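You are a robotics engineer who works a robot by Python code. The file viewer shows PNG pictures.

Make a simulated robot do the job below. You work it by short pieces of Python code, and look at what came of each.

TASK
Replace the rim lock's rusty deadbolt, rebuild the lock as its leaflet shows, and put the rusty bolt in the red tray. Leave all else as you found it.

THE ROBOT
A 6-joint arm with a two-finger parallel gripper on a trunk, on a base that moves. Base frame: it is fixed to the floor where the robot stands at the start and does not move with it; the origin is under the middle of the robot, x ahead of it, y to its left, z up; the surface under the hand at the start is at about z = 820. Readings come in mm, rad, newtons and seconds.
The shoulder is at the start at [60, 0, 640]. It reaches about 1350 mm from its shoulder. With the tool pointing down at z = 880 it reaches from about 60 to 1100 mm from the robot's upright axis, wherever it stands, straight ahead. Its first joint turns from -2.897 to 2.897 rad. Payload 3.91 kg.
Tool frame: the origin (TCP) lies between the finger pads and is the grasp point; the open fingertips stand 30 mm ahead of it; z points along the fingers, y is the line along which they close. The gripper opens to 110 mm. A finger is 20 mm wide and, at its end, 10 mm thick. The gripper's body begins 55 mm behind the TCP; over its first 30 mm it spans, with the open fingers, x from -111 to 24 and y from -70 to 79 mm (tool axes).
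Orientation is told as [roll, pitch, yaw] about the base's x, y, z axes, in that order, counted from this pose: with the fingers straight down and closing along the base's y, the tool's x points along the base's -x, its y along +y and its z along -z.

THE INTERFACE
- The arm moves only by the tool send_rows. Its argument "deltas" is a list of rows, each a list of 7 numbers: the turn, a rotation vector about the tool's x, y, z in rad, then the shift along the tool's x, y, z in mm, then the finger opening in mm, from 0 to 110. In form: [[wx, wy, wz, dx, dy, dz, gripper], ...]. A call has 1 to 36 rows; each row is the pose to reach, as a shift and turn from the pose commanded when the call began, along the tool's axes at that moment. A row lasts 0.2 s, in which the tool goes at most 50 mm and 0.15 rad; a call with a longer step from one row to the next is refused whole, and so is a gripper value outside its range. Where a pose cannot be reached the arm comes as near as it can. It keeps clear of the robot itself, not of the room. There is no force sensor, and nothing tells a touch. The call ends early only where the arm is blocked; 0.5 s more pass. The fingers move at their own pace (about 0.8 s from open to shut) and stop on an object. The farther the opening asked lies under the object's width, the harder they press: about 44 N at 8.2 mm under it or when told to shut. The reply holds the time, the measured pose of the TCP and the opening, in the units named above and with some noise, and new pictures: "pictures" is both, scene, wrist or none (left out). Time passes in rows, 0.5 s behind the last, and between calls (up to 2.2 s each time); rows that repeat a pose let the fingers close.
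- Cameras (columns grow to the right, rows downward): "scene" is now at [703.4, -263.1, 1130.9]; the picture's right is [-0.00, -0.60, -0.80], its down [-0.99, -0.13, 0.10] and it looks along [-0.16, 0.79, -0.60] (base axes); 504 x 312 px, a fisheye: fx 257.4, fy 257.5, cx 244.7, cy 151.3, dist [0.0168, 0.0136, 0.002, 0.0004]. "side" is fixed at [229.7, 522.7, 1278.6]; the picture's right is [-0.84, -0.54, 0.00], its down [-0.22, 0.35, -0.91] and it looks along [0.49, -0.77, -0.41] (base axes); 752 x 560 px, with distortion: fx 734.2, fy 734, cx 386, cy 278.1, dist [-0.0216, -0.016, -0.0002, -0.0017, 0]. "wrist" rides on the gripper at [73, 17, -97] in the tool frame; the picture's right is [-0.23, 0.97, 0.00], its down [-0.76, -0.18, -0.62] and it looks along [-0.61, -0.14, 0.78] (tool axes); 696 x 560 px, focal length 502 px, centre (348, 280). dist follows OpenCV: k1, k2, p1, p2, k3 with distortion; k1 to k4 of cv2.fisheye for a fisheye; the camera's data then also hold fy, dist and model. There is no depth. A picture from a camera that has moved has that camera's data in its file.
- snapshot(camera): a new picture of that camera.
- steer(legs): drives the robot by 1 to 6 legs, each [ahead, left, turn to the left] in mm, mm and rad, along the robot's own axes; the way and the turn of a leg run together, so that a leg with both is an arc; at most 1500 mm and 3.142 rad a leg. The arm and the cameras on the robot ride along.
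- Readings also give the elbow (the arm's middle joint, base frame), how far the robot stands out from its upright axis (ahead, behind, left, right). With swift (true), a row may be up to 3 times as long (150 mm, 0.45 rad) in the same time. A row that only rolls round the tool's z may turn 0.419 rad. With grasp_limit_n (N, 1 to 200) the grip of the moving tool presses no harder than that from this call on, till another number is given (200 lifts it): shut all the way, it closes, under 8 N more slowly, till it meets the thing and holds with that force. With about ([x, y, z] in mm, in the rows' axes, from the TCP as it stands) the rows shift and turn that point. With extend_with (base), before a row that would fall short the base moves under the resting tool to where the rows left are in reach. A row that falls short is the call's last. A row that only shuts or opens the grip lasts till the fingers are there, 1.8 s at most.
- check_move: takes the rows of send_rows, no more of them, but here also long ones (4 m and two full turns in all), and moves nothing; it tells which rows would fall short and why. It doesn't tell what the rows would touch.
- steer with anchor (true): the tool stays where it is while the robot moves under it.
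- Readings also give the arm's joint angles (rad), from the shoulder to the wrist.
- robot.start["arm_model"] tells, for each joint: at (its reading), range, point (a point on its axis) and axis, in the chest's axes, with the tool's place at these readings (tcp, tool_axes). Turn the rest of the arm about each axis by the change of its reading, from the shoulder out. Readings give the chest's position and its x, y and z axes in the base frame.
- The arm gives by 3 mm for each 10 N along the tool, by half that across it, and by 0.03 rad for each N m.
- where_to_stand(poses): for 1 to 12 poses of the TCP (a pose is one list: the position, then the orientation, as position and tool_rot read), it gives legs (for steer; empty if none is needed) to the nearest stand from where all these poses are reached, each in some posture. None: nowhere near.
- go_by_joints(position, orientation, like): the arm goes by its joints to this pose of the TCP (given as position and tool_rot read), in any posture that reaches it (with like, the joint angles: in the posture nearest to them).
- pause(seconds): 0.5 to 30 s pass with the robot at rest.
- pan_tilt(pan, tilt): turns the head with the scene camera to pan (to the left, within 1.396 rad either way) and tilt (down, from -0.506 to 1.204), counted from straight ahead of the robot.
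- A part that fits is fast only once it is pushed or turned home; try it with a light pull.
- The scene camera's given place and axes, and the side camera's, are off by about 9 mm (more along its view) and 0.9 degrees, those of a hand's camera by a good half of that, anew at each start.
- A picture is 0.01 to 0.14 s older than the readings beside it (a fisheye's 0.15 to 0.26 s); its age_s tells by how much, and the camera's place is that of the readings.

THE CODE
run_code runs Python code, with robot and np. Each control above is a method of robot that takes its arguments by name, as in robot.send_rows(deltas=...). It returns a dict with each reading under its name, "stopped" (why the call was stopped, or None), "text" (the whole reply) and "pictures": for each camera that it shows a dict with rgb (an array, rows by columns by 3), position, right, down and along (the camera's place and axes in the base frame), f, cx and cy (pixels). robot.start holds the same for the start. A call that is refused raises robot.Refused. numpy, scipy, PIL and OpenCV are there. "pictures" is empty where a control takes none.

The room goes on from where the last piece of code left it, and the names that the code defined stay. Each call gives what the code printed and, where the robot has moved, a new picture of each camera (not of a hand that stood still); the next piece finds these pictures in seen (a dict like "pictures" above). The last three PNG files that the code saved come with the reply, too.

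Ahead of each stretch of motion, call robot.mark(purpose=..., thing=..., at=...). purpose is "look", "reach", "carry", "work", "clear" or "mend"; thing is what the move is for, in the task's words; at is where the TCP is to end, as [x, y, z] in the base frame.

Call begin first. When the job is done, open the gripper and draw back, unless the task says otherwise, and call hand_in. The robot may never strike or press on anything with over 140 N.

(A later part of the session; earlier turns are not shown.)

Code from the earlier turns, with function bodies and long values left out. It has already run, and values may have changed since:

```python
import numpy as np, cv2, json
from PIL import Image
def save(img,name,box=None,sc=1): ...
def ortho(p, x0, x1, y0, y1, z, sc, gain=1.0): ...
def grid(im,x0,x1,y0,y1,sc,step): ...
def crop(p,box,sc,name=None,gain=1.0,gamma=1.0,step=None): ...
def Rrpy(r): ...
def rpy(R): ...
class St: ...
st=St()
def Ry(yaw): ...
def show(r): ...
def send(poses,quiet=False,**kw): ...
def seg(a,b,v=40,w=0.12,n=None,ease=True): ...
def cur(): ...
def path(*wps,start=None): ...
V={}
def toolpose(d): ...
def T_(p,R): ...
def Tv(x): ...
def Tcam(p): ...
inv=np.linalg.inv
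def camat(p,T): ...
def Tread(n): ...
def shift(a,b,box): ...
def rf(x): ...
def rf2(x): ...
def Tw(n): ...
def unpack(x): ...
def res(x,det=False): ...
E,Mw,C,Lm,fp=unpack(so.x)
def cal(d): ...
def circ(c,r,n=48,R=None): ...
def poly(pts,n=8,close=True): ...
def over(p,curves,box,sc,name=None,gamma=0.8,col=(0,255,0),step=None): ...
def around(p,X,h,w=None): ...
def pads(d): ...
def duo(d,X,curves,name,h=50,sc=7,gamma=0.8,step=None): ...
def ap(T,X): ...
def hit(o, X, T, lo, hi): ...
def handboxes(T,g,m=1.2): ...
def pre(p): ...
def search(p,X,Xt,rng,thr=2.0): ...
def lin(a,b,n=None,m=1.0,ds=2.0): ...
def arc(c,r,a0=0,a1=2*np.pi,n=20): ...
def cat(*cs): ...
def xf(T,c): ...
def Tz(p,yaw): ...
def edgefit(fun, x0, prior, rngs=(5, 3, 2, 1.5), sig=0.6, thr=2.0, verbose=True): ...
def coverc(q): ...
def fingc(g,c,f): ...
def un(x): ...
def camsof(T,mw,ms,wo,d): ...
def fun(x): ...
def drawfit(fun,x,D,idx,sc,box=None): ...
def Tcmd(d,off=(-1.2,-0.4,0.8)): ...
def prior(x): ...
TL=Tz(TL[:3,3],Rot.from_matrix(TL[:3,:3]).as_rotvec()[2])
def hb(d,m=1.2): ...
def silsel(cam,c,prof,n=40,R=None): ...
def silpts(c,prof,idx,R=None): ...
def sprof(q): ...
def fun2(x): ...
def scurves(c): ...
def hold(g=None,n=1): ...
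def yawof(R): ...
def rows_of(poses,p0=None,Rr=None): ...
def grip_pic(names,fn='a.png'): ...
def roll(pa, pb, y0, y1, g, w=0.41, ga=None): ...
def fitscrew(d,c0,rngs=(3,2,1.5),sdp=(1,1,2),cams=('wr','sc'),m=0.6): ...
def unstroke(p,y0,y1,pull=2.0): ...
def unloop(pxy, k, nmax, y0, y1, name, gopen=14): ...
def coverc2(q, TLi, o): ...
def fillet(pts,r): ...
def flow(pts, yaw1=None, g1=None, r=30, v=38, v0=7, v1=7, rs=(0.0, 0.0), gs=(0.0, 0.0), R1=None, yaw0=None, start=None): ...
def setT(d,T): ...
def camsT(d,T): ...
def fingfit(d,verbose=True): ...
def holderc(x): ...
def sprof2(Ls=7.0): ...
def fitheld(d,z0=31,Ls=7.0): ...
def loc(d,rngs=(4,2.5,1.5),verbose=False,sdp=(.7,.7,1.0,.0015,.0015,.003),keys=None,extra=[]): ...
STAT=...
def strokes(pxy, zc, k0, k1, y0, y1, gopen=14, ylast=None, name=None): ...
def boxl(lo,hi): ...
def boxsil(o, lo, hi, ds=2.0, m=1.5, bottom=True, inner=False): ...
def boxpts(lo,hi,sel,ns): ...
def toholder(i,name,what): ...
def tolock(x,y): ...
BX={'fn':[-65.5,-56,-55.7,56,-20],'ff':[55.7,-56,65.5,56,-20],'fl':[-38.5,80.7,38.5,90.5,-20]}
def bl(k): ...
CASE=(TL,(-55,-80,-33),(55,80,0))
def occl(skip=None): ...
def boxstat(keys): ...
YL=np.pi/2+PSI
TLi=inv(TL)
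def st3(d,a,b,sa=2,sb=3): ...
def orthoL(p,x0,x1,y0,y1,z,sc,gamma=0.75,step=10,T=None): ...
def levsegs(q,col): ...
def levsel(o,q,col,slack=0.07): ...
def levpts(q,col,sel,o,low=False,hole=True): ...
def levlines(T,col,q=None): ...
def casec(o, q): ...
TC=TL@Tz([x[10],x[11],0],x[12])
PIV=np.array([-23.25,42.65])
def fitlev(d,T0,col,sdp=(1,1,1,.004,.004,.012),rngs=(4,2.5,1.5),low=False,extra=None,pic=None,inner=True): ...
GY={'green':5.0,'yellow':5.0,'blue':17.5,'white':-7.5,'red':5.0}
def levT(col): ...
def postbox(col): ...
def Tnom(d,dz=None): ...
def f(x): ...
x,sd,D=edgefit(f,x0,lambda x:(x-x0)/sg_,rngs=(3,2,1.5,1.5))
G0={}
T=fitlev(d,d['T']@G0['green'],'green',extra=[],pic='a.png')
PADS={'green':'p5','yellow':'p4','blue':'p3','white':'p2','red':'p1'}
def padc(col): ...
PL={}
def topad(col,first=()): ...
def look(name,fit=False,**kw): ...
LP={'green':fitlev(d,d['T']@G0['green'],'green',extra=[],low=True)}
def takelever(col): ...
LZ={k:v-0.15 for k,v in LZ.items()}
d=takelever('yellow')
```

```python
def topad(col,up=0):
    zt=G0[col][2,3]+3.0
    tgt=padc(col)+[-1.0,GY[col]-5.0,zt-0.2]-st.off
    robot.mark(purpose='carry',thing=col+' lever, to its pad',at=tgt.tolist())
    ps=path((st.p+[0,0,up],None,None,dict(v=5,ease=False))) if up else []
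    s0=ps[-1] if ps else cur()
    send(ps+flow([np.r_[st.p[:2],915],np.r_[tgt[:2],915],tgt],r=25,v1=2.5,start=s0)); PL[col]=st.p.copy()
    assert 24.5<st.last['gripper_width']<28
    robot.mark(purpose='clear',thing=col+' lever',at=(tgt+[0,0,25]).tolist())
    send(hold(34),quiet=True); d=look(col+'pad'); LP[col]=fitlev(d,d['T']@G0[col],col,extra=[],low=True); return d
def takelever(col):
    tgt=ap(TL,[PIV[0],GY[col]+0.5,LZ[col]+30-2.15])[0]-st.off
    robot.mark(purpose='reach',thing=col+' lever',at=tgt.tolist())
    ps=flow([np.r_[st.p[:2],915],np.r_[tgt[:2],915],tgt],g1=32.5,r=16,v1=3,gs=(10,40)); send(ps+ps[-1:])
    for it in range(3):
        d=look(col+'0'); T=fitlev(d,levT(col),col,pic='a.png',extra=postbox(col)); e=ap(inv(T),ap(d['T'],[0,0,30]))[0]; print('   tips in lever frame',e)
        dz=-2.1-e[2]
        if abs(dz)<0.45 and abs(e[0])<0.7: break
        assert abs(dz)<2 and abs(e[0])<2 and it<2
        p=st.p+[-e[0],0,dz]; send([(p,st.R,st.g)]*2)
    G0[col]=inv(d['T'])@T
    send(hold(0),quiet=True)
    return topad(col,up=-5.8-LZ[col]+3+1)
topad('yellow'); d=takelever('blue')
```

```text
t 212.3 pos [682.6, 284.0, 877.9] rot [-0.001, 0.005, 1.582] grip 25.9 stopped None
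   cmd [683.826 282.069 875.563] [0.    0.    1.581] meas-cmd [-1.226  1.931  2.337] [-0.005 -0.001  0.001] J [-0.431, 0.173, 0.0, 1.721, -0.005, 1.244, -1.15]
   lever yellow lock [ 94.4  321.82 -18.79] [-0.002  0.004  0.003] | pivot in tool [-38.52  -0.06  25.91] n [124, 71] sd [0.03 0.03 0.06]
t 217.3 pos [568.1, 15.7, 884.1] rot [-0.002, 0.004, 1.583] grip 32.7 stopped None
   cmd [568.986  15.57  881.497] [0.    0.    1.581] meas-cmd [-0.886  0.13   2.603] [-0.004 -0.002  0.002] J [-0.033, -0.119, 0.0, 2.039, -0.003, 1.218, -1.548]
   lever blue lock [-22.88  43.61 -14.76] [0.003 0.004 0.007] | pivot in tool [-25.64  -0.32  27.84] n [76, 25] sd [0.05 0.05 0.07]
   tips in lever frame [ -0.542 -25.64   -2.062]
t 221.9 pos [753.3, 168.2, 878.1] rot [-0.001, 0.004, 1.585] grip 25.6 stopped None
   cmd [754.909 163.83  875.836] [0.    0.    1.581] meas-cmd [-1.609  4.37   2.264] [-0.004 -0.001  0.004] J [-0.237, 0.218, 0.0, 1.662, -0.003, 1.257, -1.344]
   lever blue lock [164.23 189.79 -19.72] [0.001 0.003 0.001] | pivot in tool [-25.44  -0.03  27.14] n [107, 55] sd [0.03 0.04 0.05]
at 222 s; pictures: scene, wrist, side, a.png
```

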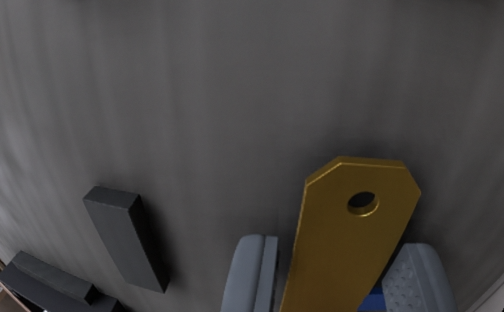

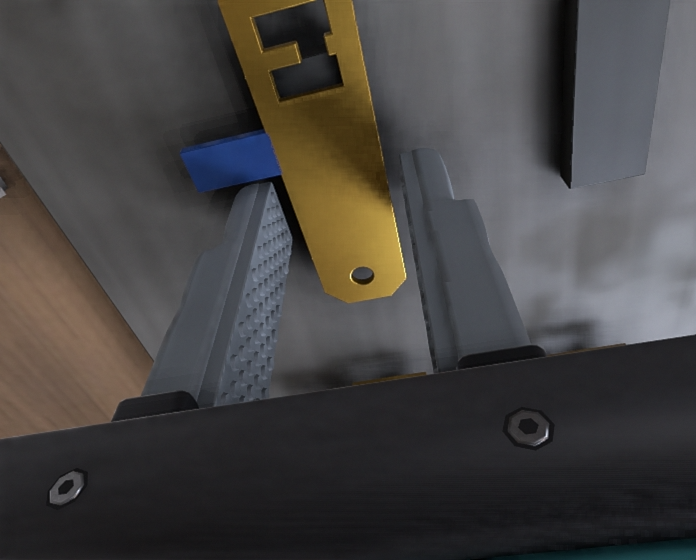

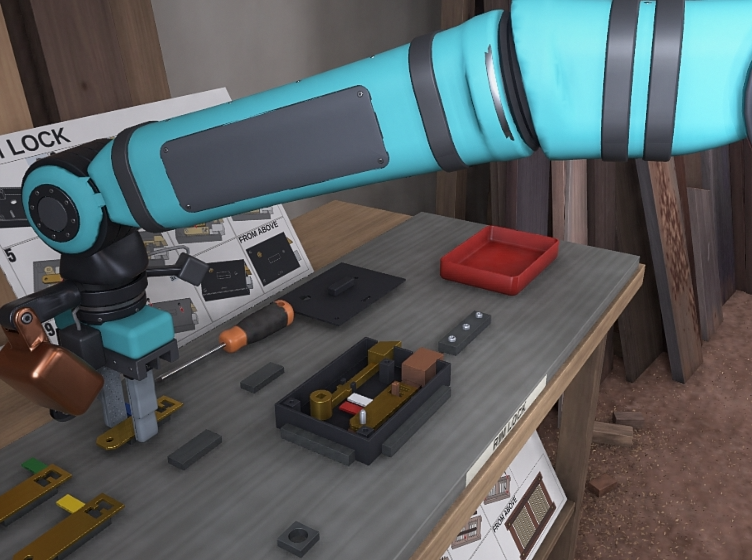

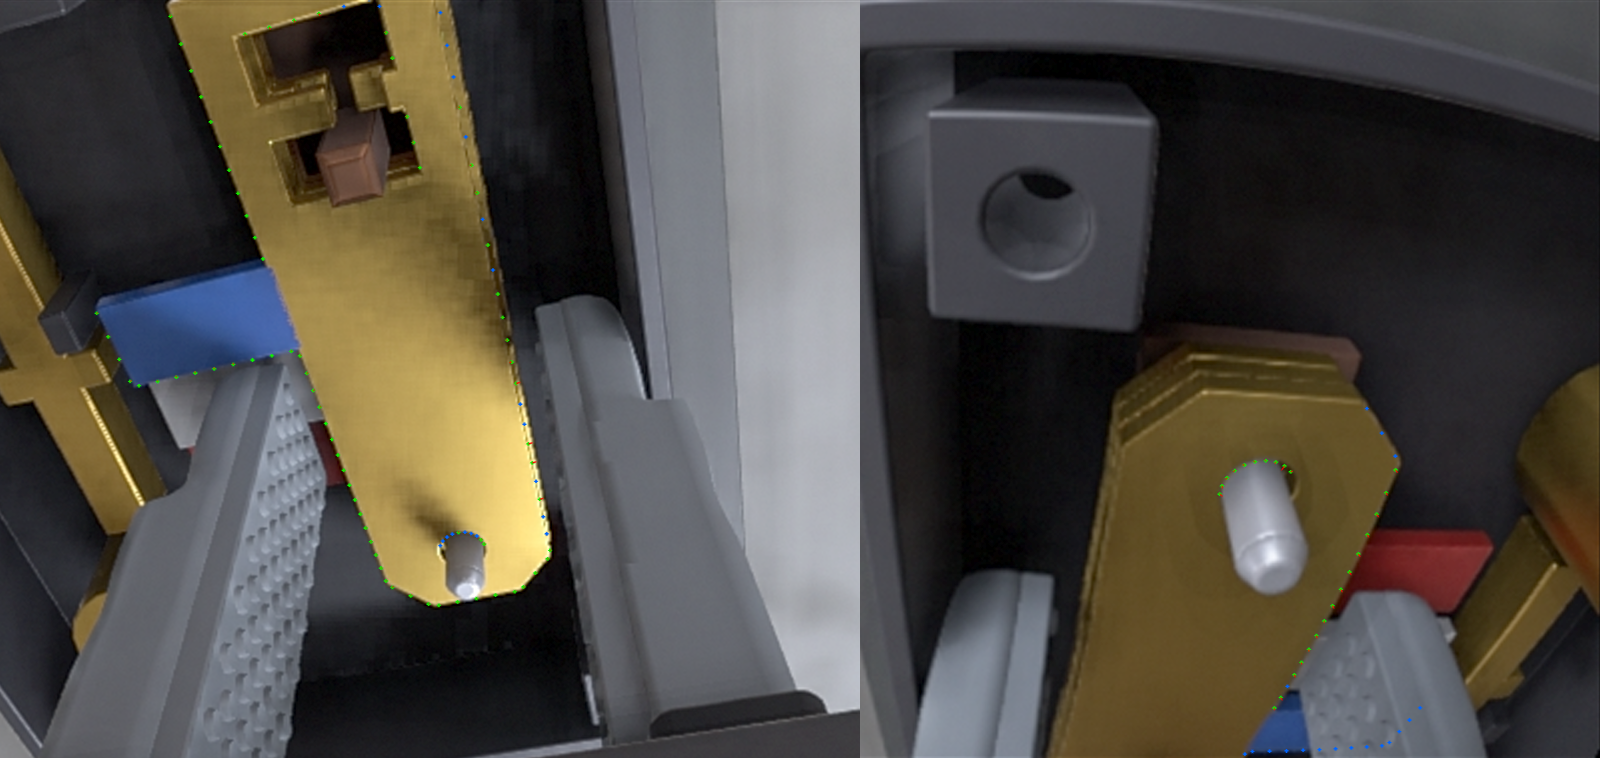

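```python
d=takelever('white')
```

```text
t 225.8 pos [567.7, -6.7, 880.6] rot [0.0, 0.004, 1.585] grip 33.7 stopped None
   cmd [569.237  -9.429 878.397] [0.    0.    1.581] meas-cmd [-1.537  2.729  2.203] [-0.004 -0.     0.004] J [0.014, -0.119, 0.0, 2.044, -0.003, 1.211, -1.595]
   lever white lock [-23.11  42.79 -17.32] [ 0.003  0.002 -0.017] | pivot in tool [-49.82  -0.04  27.27] n [82, 66] sd [0.04 0.03 0.07]
   tips in lever frame [  0.726 -49.825  -2.532]
t 226.4 pos [567.3, -8.1, 880.4] rot [0.0, 0.004, 1.585] grip 33.7 stopped None
   cmd [568.512  -9.429 878.829] [0.    0.    1.581] meas-cmd [-1.212  1.329  1.571] [-0.004 -0.     0.004] J [0.014, -0.119, 0.0, 2.044, -0.003, 1.213, -1.595]
   lever white lock [-23.53  42.45 -16.59] [-0.003 -0.003 -0.019] | pivot in tool [-49.47  -0.34  26.97] n [86, 63] sd [0.05 0.04 0.08]
   tips in lever frame [  0.476 -49.461  -3.152]
t 226.9 pos [567.4, -8.5, 882.1] rot [-0.001, 0.004, 1.585] grip 33.7 stopped None
   cmd [568.035  -9.429 879.881] [0.    0.    1.581] meas-cmd [-0.635  0.929  2.219] [-0.004 -0.001  0.004] J [0.014, -0.12, 0.0, 2.044, -0.003, 1.215, -1.595]
   lever white lock [-23.19  42.58 -16.96] [-0.002 -0.003 -0.02 ] | pivot in tool [-49.6   -1.16  28.4 ] n [83, 65] sd [0.05 0.04 0.07]
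   tips in lever frame [ -0.276 -49.609  -1.656]
t 231.1 pos [682.3, 140.4, 879.1] rot [-0.001, 0.004, 1.583] grip 26.6 stopped None
   cmd [683.399 137.557 876.394] [0.    0.    1.581] meas-cmd [-1.099  2.843  2.706] [-0.004 -0.001  0.002] J [-0.222, 0.096, 0.0, 1.815, -0.003, 1.229, -1.36]
   lever white lock [ 93.63 188.76 -19.09] [ 0.002  0.001 -0.021] | pivot in tool [-49.96  -1.15  27.04] n [109, 112] sd [0.04 0.03 0.06]
at 232 s; pictures: scene, wrist, side, a.png
```

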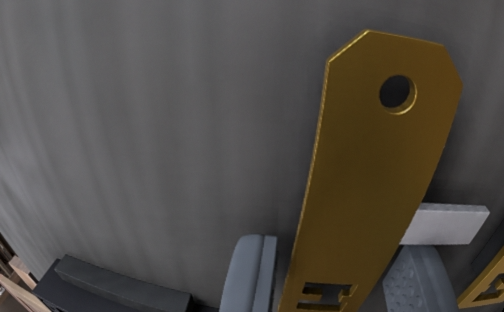

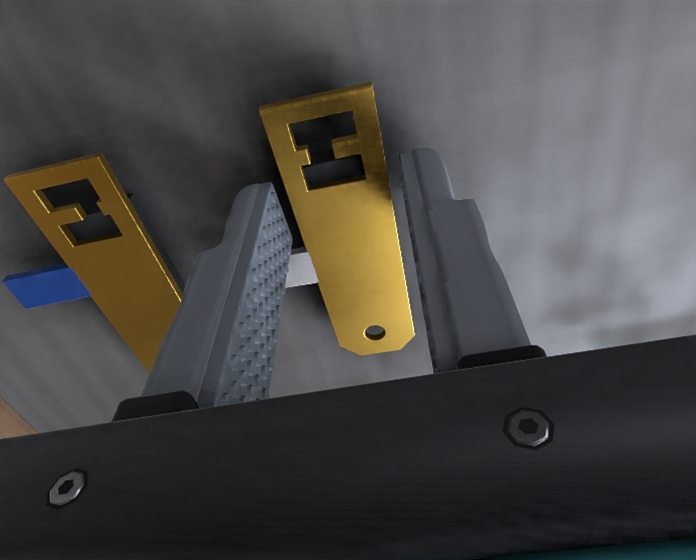

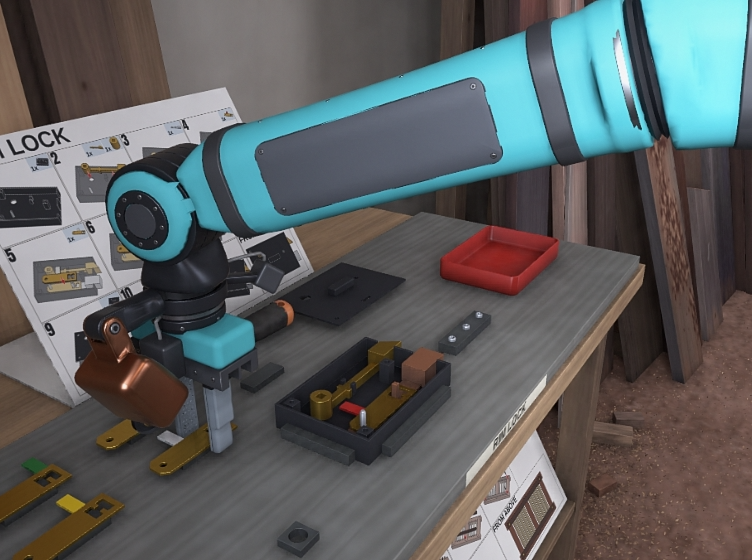

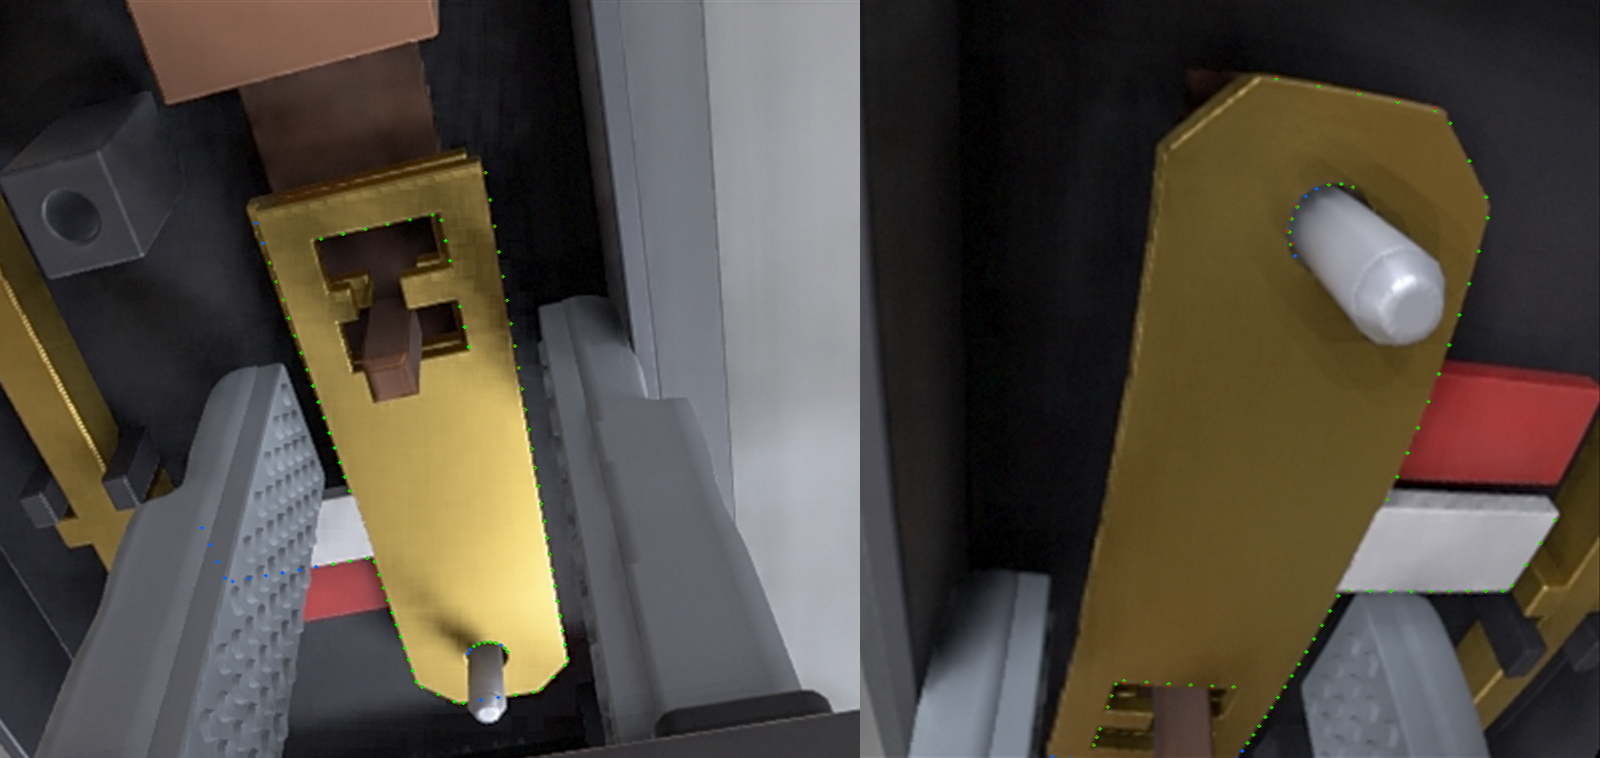

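```python
def takelever(col,dep=2.1,tol=0.5,tolx=1.0):
    tgt=ap(TL,[PIV[0],GY[col]+0.5,LZ[col]+30-dep])[0]-st.off
    robot.mark(purpose='reach',thing=col+' lever',at=tgt.tolist())
    ps=flow([np.r_[st.p[:2],915],np.r_[tgt[:2],915],tgt],g1=32.5,r=16,v1=3,gs=(10,40)); send(ps+ps[-1:])
    for it in range(3):
        d=look(col+'0'); T=fitlev(d,levT(col),col,pic='a.png',extra=postbox(col)); e=ap(inv(T),ap(d['T'],[0,0,30]))[0]; print('   tips in lever frame',e)
        dz=-dep-e[2]
        if abs(dz)<tol and abs(e[0])<tolx: break
        assert abs(dz)<2 and abs(e[0])<2 and it<2
        p=st.p+[-e[0],0,dz]; send([(p,st.R,st.g)]*2)
    G0[col]=inv(d['T'])@T
    send(hold(0),quiet=True)
    return topad(col,up=-5.8-LZ[col]+3+1)
d=takelever('red',dep=2.6,tol=0.9)
```

```text
t 234.5 pos [567.5, 4.3, 876.8] rot [-0.001, 0.004, 1.583] grip 33.7 stopped None
   cmd [569.112   3.071 874.847] [0.    0.    1.581] meas-cmd [-1.612  1.229  1.953] [-0.004 -0.001  0.002] J [-0.01, -0.115, 0.0, 2.049, -0.003, 1.208, -1.571]
   lever red lock [-23.12  43.47 -20.74] [ 0.004  0.002 -0.004] | pivot in tool [-37.99  -0.06  27.16] n [81, 51] sd [0.04 0.04 0.07]
   tips in lever frame [  0.005 -38.007  -2.656]
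t 238.6 pos [713.3, 22.3, 876.2] rot [0.0, 0.004, 1.583] grip 25.8 stopped None
   cmd [714.865  19.894 875.153] [0.    0.    1.581] meas-cmd [-1.565  2.406  1.047] [-0.004 -0.     0.002] J [-0.033, 0.124, 0.0, 1.785, -0.003, 1.23, -1.548]
   lever red lock [123.03  58.44 -19.53] [ 0.     0.001 -0.005] | pivot in tool [-37.61  -0.29  26.25] n [110, 89] sd [0.03 0.03 0.05]
at 239 s; pictures: scene, wrist, side, a.png
```

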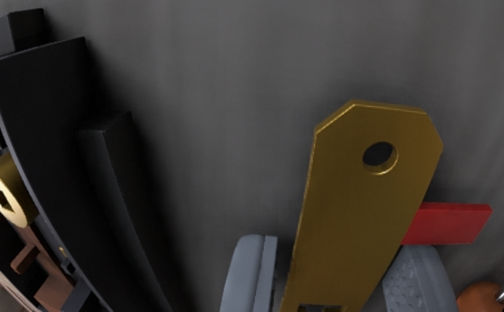

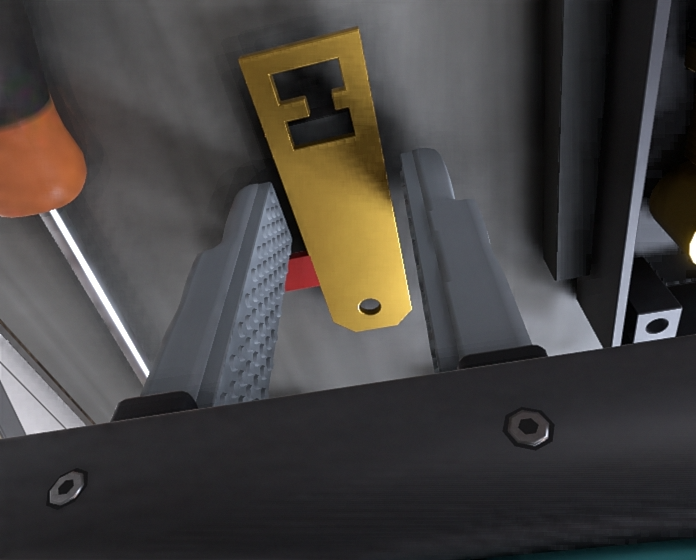

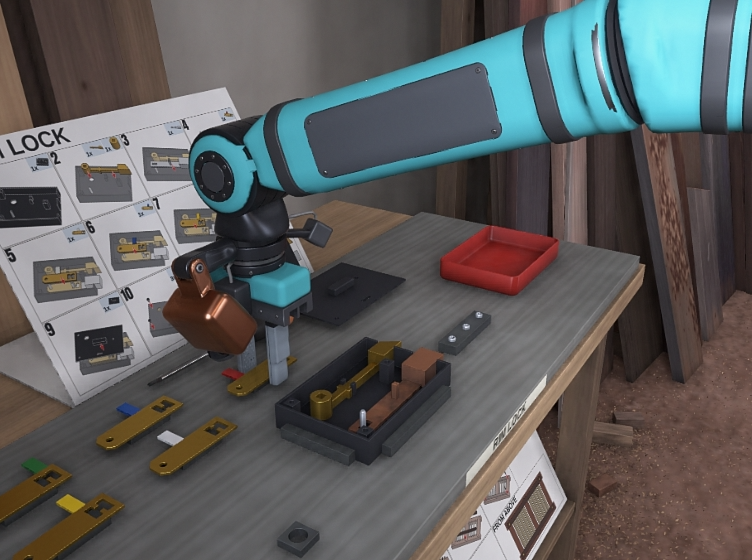

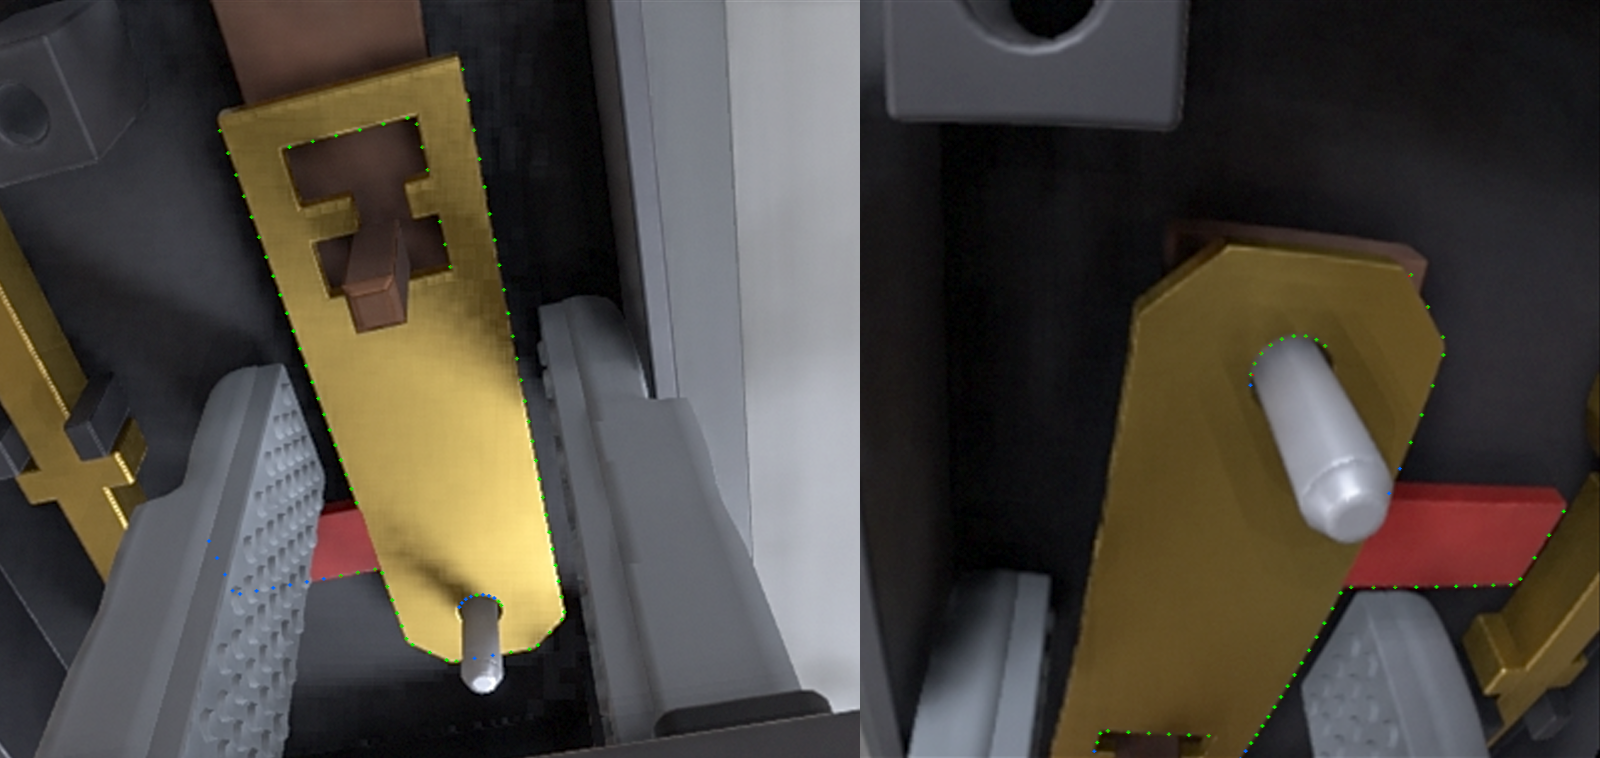

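```python
tgt=ap(TL,[-23.2,-52,58])[0]-st.off
robot.mark(purpose='reach',thing='rusty deadbolt',at=ap(TL,[-23.2,-65,12])[0].tolist())
ps=flow([np.r_[st.p[:2],tgt[2]],tgt],g1=40,r=25,gs=(10,0)); send(ps+ps[-1:])
d=look('R0'); save(d['wrist']['rgb'],'a.png',(0,0,696,420),2); save(d['scene']['rgb'],'b.png',None,3)
```

```text
t 242.0 pos [567.8, -53.6, 927.3] rot [0.0, -0.002, 1.586] grip 40.0 stopped None
   cmd [569.74  -54.426 926.397] [0.    0.    1.581] meas-cmd [-1.94   0.826  0.903] [0.002 0.    0.005] J [0.105, -0.131, 0.0, 1.967, 0.002, 1.304, -1.689]
at 242 s; pictures: scene, wrist, side, a.png, b.png
```

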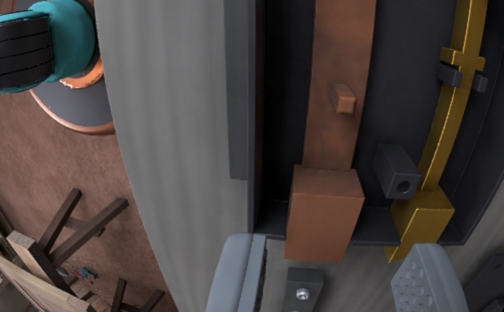

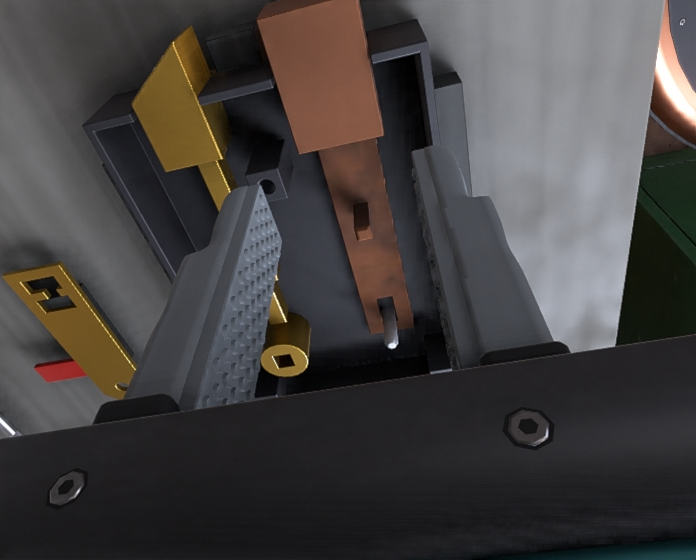

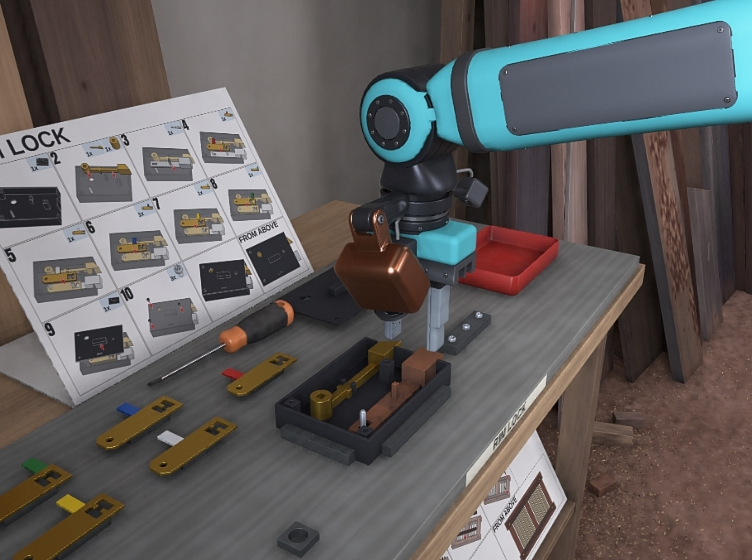

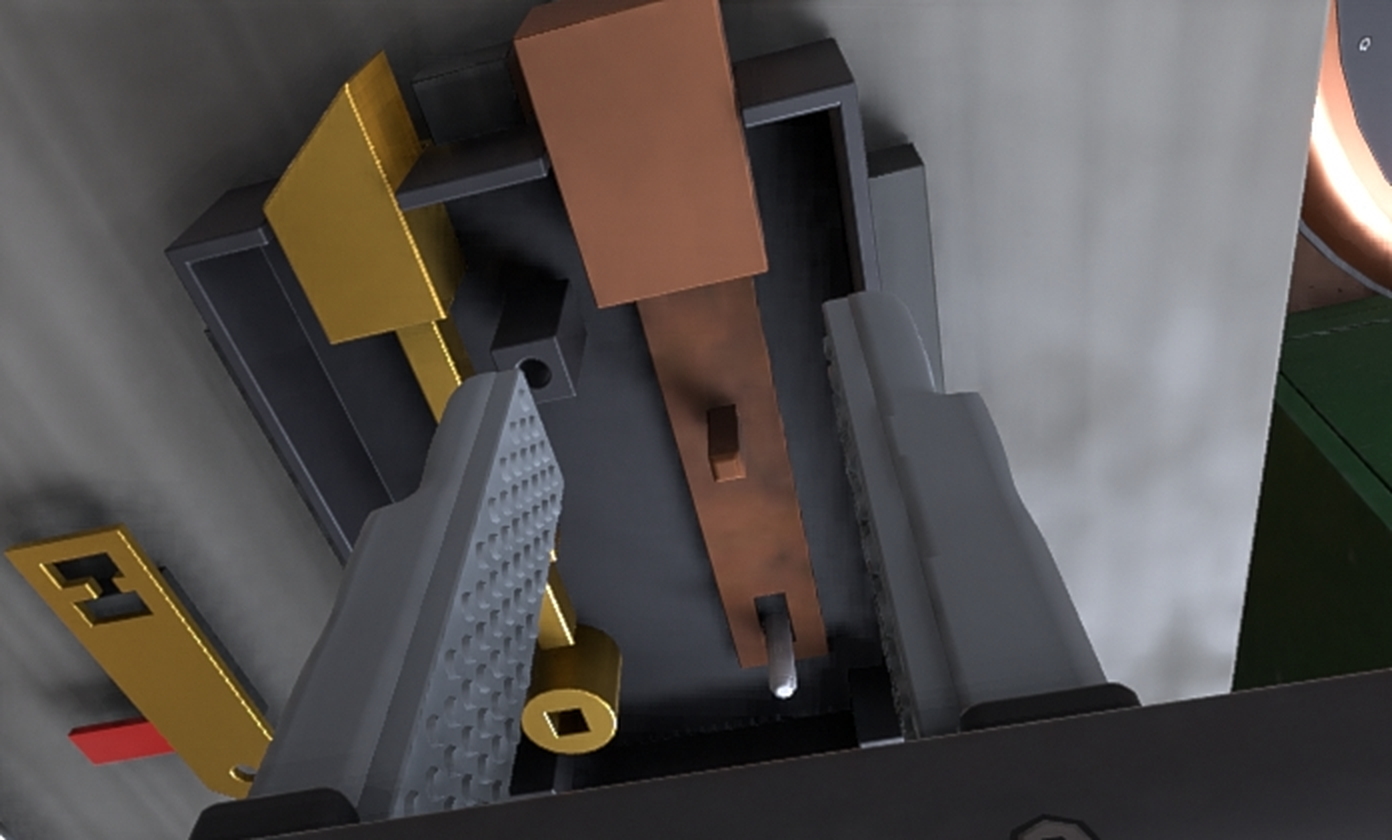

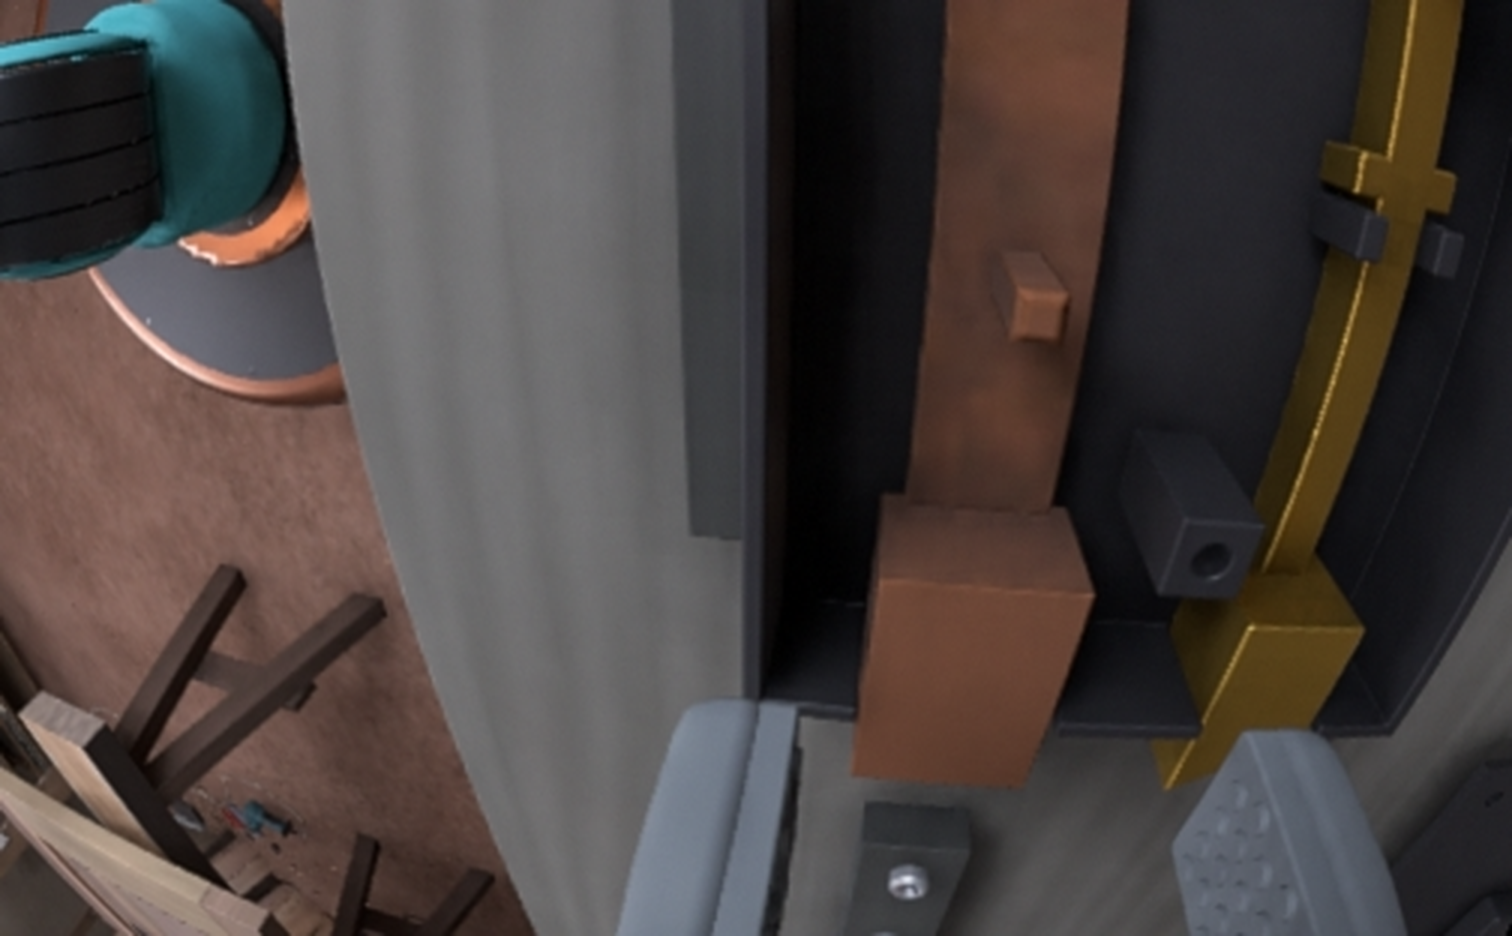

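```python
pts={'head in +x':((600,307),(1093,595)),'head in -x':((768,271),(875,579)),'head out +x':((515,42),(1024,785)),'stump':((730,468),(1038,322)),'bossC':((534,372),(1212,560)),
'notch +x in':((548,176),(1058,724)),'notch -x in':((746,126),(854,706)),'corner out -x':((857,83),(745,716)),'corner out +x':((166,251),(1393,735)),'latch tip':((347,85),(1168,790)),'latch in':((333,343),(1363,629))}
for k,(a,b) in pts.items():
    X,e=st3(d,a,b); print(k,ap(TLi,X)[0].round(1),e)
Image.fromarray(orthoL(d['wr'],-62,60,-105,70,-3.2,8)).save('a.png'); Image.fromarray(orthoL(d['wr'],-50,5,-60,70,-24,12,step=5)).save('b.png')
```

```text
head in +x [ -8.3 -53.8  -5.5] 0.45
head in -x [-37.1 -53.6  -5.4] 0.01
head out +x [ -8.2 -95.   -5.5] 0.51
stump [-22.7 -17.5  -5.3] 0.31
bossC [  5.9 -45.6  -3.7] 0.44
notch +x in [ -7.4 -76.9  -3.3] 0.29
notch -x in [-38.  -76.8  -4.1] 0.23
corner out -x [-54.1 -79.5  -2.1] 0.57
corner out +x [ 55.8 -79.5  -3.3] 0.72
latch tip [ 17.7 -95.2  -5.2] 0.76
latch in [ 38.  -57.9  -5.4] 0.45
at 242 s; pictures: a.png, b.png
```

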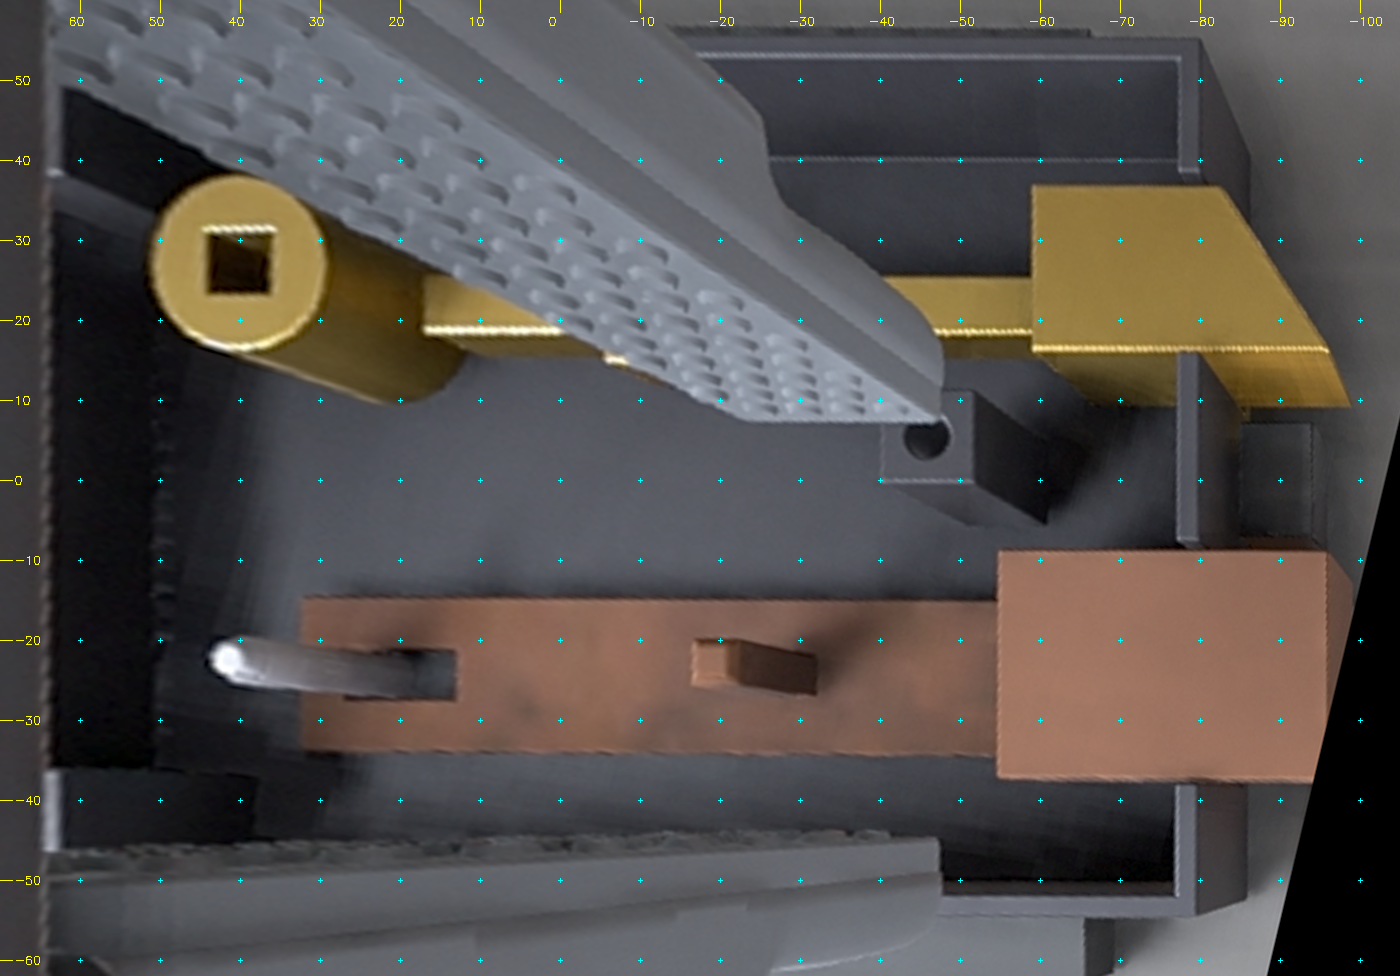

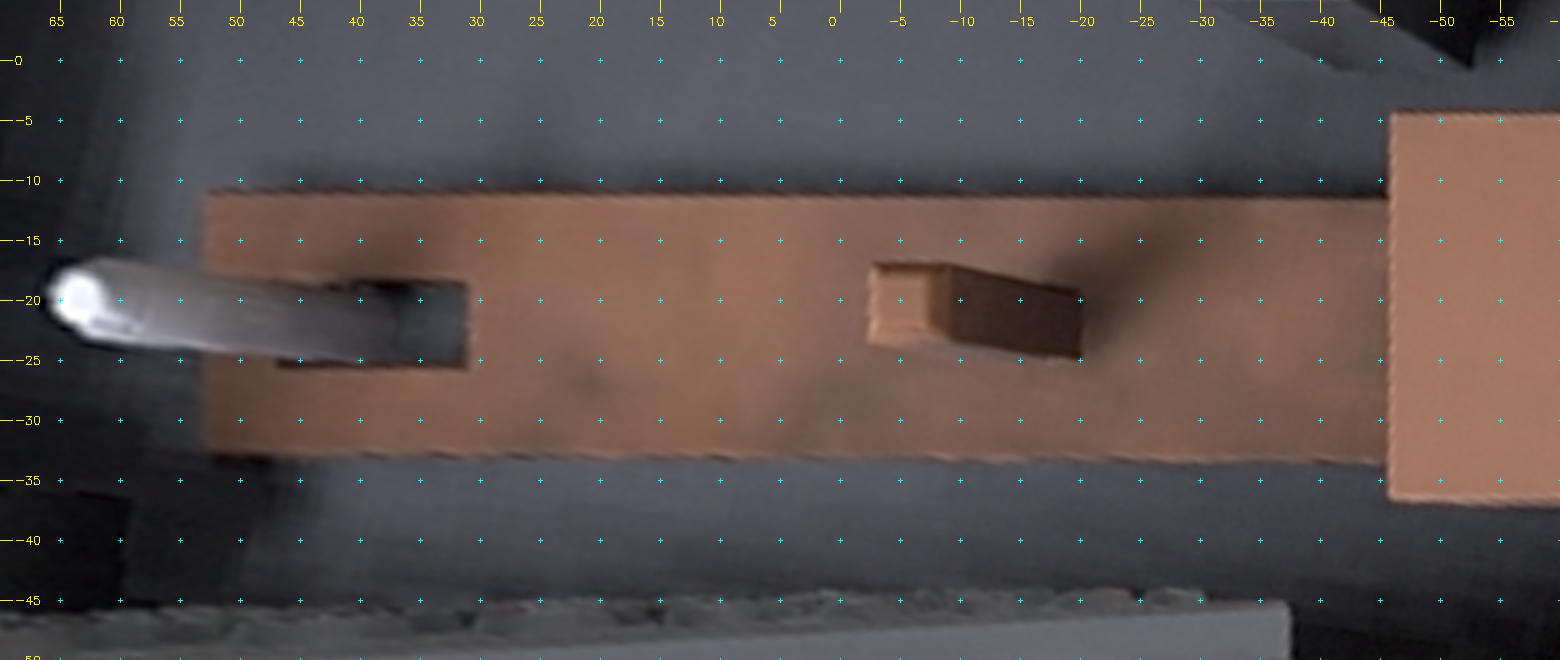

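```python
BQ=np.array([14.5,-36.4,-77.7,11.0,-18.6,70.3,3.65,48.3,64.3])
def boltsegs(q):
    hw,y0,y1,tw,zt,ye,sw,s0,s1=q
    return [((hw,y1),(hw,y0),0),((hw,y0),(-hw,y0),0),((-hw,y0),(-hw,y1),0),((-hw,y1),(hw,y1),0),
            ((tw,y0),(tw,ye),zt),((tw,ye),(-tw,ye),zt),((-tw,ye),(-tw,y0),zt),
            ((sw,s0),(-sw,s0),zt),((-sw,s0),(-sw,s1),zt),((-sw,s1),(sw,s1),zt),((sw,s1),(sw,s0),zt)]
def edsel(S,o,slack=0.06,ds=2.5):
    sel=[]
    for i,(a,b,z) in enumerate(S):
        a=np.array(a);b=np.array(b); t=(b-a)/np.linalg.norm(b-a); n=np.array([t[1],-t[0]])
        if (o[:2]-a)@n/(o[2]-z)<slack: sel.append((i,int(np.clip(np.linalg.norm(b-a)/ds,3,36))))
    return sel
def edpts(S,sel): return cat(*[lin((*S[i][0],S[i][2]),(*S[i][1],S[i][2]),n,m=min(0.9,0.25*np.linalg.norm(np.subtract(S[i][0],S[i][1])))) for i,n in sel])
def boltboxes(T): return [(T,(-14,-77.2,-22),(14,-36.9,-0.3)),(T,(-3.4,-3.4,-18),(3.4,3.4,0))]
def boltlines(T):
    return [ap(T,poly([(*a,z),(*b,z)],close=False)) for a,b,z in boltsegs(BQ)]+[ap(T,l) for l in boxl((-3,-3,-18.6),(3,3,-2))]
KQ=np.array([55.1,80.05,52.6,77.5,-3.1,-38.3,-7.9,16.2,38.0,27.3,42.6,11.0,-5.6])
def casesegs(q):
    hx,hy,ix,iy,z,n0,n1,l0,l1=q[:9]
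    P1=[(n0,-hy),(n0,-iy),(-ix,-iy),(-ix,iy),(ix,iy),(ix,-iy),(l1,-iy),(l1,-hy),(hx,-hy),(hx,hy),(-hx,hy),(-hx,-hy)]
    P2=[(n1,-hy),(l0,-hy),(l0,-iy),(n1,-iy)]
    S=[]
    for P_ in (P1,P2): S+=[(P_[i],P_[(i+1)%len(P_)],z) for i in range(len(P_))]
    for b in [(43.3,68.6),(-43.3,68.6),(4.9,-45.95)]:
        h=5.75; P_=[(b[0]-h,b[1]-h),(b[0]+h,b[1]-h),(b[0]+h,b[1]+h),(b[0]-h,b[1]+h)]; S+=[(P_[i],P_[(i+1)%4],-3.5) for i in range(4)]
    return S
def casepts(q,sel,o):
    a=np.arctan2(o[1]-q[10],o[0]-q[9])
    return cat(edpts(casesegs(q),sel),arc((q[9],q[10],q[12]),q[11],a+1.7,a+2*np.pi-1.7,16))
views=[V['I0'],V['R0']]; Tb0=TL@Tz([-23.1,-17.4,-5.4],0.003); info=[]
for dd in views:
    for k,c in enumerate(['wr','sc']):
        oc=ap(inv(TC),dd[c]['position'])[0]; ob=ap(inv(Tb0),dd[c]['position'])[0]
        info.append((dd,k,oc,edsel(casesegs(KQ),oc,0.0),edsel(boltsegs(BQ),ob),cat(STAT['fence'](dd[c]['position'])[0],STAT['pads'](dd[c]['position'])[0])))
Tn=[V['I0']['T'],V['R0']['T']@T_([0.3,0.3,0],np.eye(3))]
def f(x):
    o=[]; Tc=TC@Tz([x[12],x[13],0],x[14]); Tb=Tb0@Tz(x[15:18],x[18])
    for i,(dd,k,oc,sc_,sb,fe) in enumerate(info):
        cam=camsT(dd,Tn[i//2]@Tv(x[6*(i//2):6*(i//2)+6]))[k]
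        o.append((cam,xf(Tc,casepts(x[28:],sc_,oc)),hb(dd)+boltboxes(Tb0))); o.append((cam,fe,hb(dd)+[CASE]))
        if i>=2: o.append((cam,xf(Tb,edpts(boltsegs(x[19:28]),sb)),hb(dd)+boltboxes(Tb0)+[(TL,(-26.5,39.5,-28),(-20,46,-5.5))]))
    return o
x0=np.r_[np.zeros(19),BQ,KQ]; sg_=np.r_[[.6,.6,.6,.0015,.0015,.002]*2,.4,.4,.004,.7,.7,.5,.006,[.5]*9,.1,.1,.4,.4,.2,[.5]*8]
x,sd,D=edgefit(f,x0,lambda x:(x-x0)/sg_,rngs=(4,2.5,1.5,1.5),thr=1.5)
print(x[:19]);print(x[19:28]);print(x[28:])
Image.fromarray(drawfit(f,x,D,[4,5,6],2.5,(60,0,560,400))).save('a.png');Image.fromarray(drawfit(f,x,D,[7,8,9],4,(200,0,504,312))).save('b.png')
```

```text
n/med [(85, 0.2), (70, 0.15), (126, 0.15), (31, 0.35), (48, 0.38), (34, 0.27), (122, 0.22), (56, 0.25), (17, 0.39), (63, 0.54)]
[-0.186  0.034  0.151  0.001  0.001  0.001 -0.057  0.501  0.01  -0.    -0.001 -0.005  0.133  0.123 -0.002 -0.407 -0.554  0.71  -0.006]
[ 14.608 -36.2   -76.993  10.819 -17.722  69.64    3.783  47.769  64.3  ]
[ 55.207  79.982  52.6    77.234  -3.344 -38.454  -7.9    15.121  38.     27.376  42.527  11.211  -5.864]
at 242 s; pictures: a.png, b.png
```

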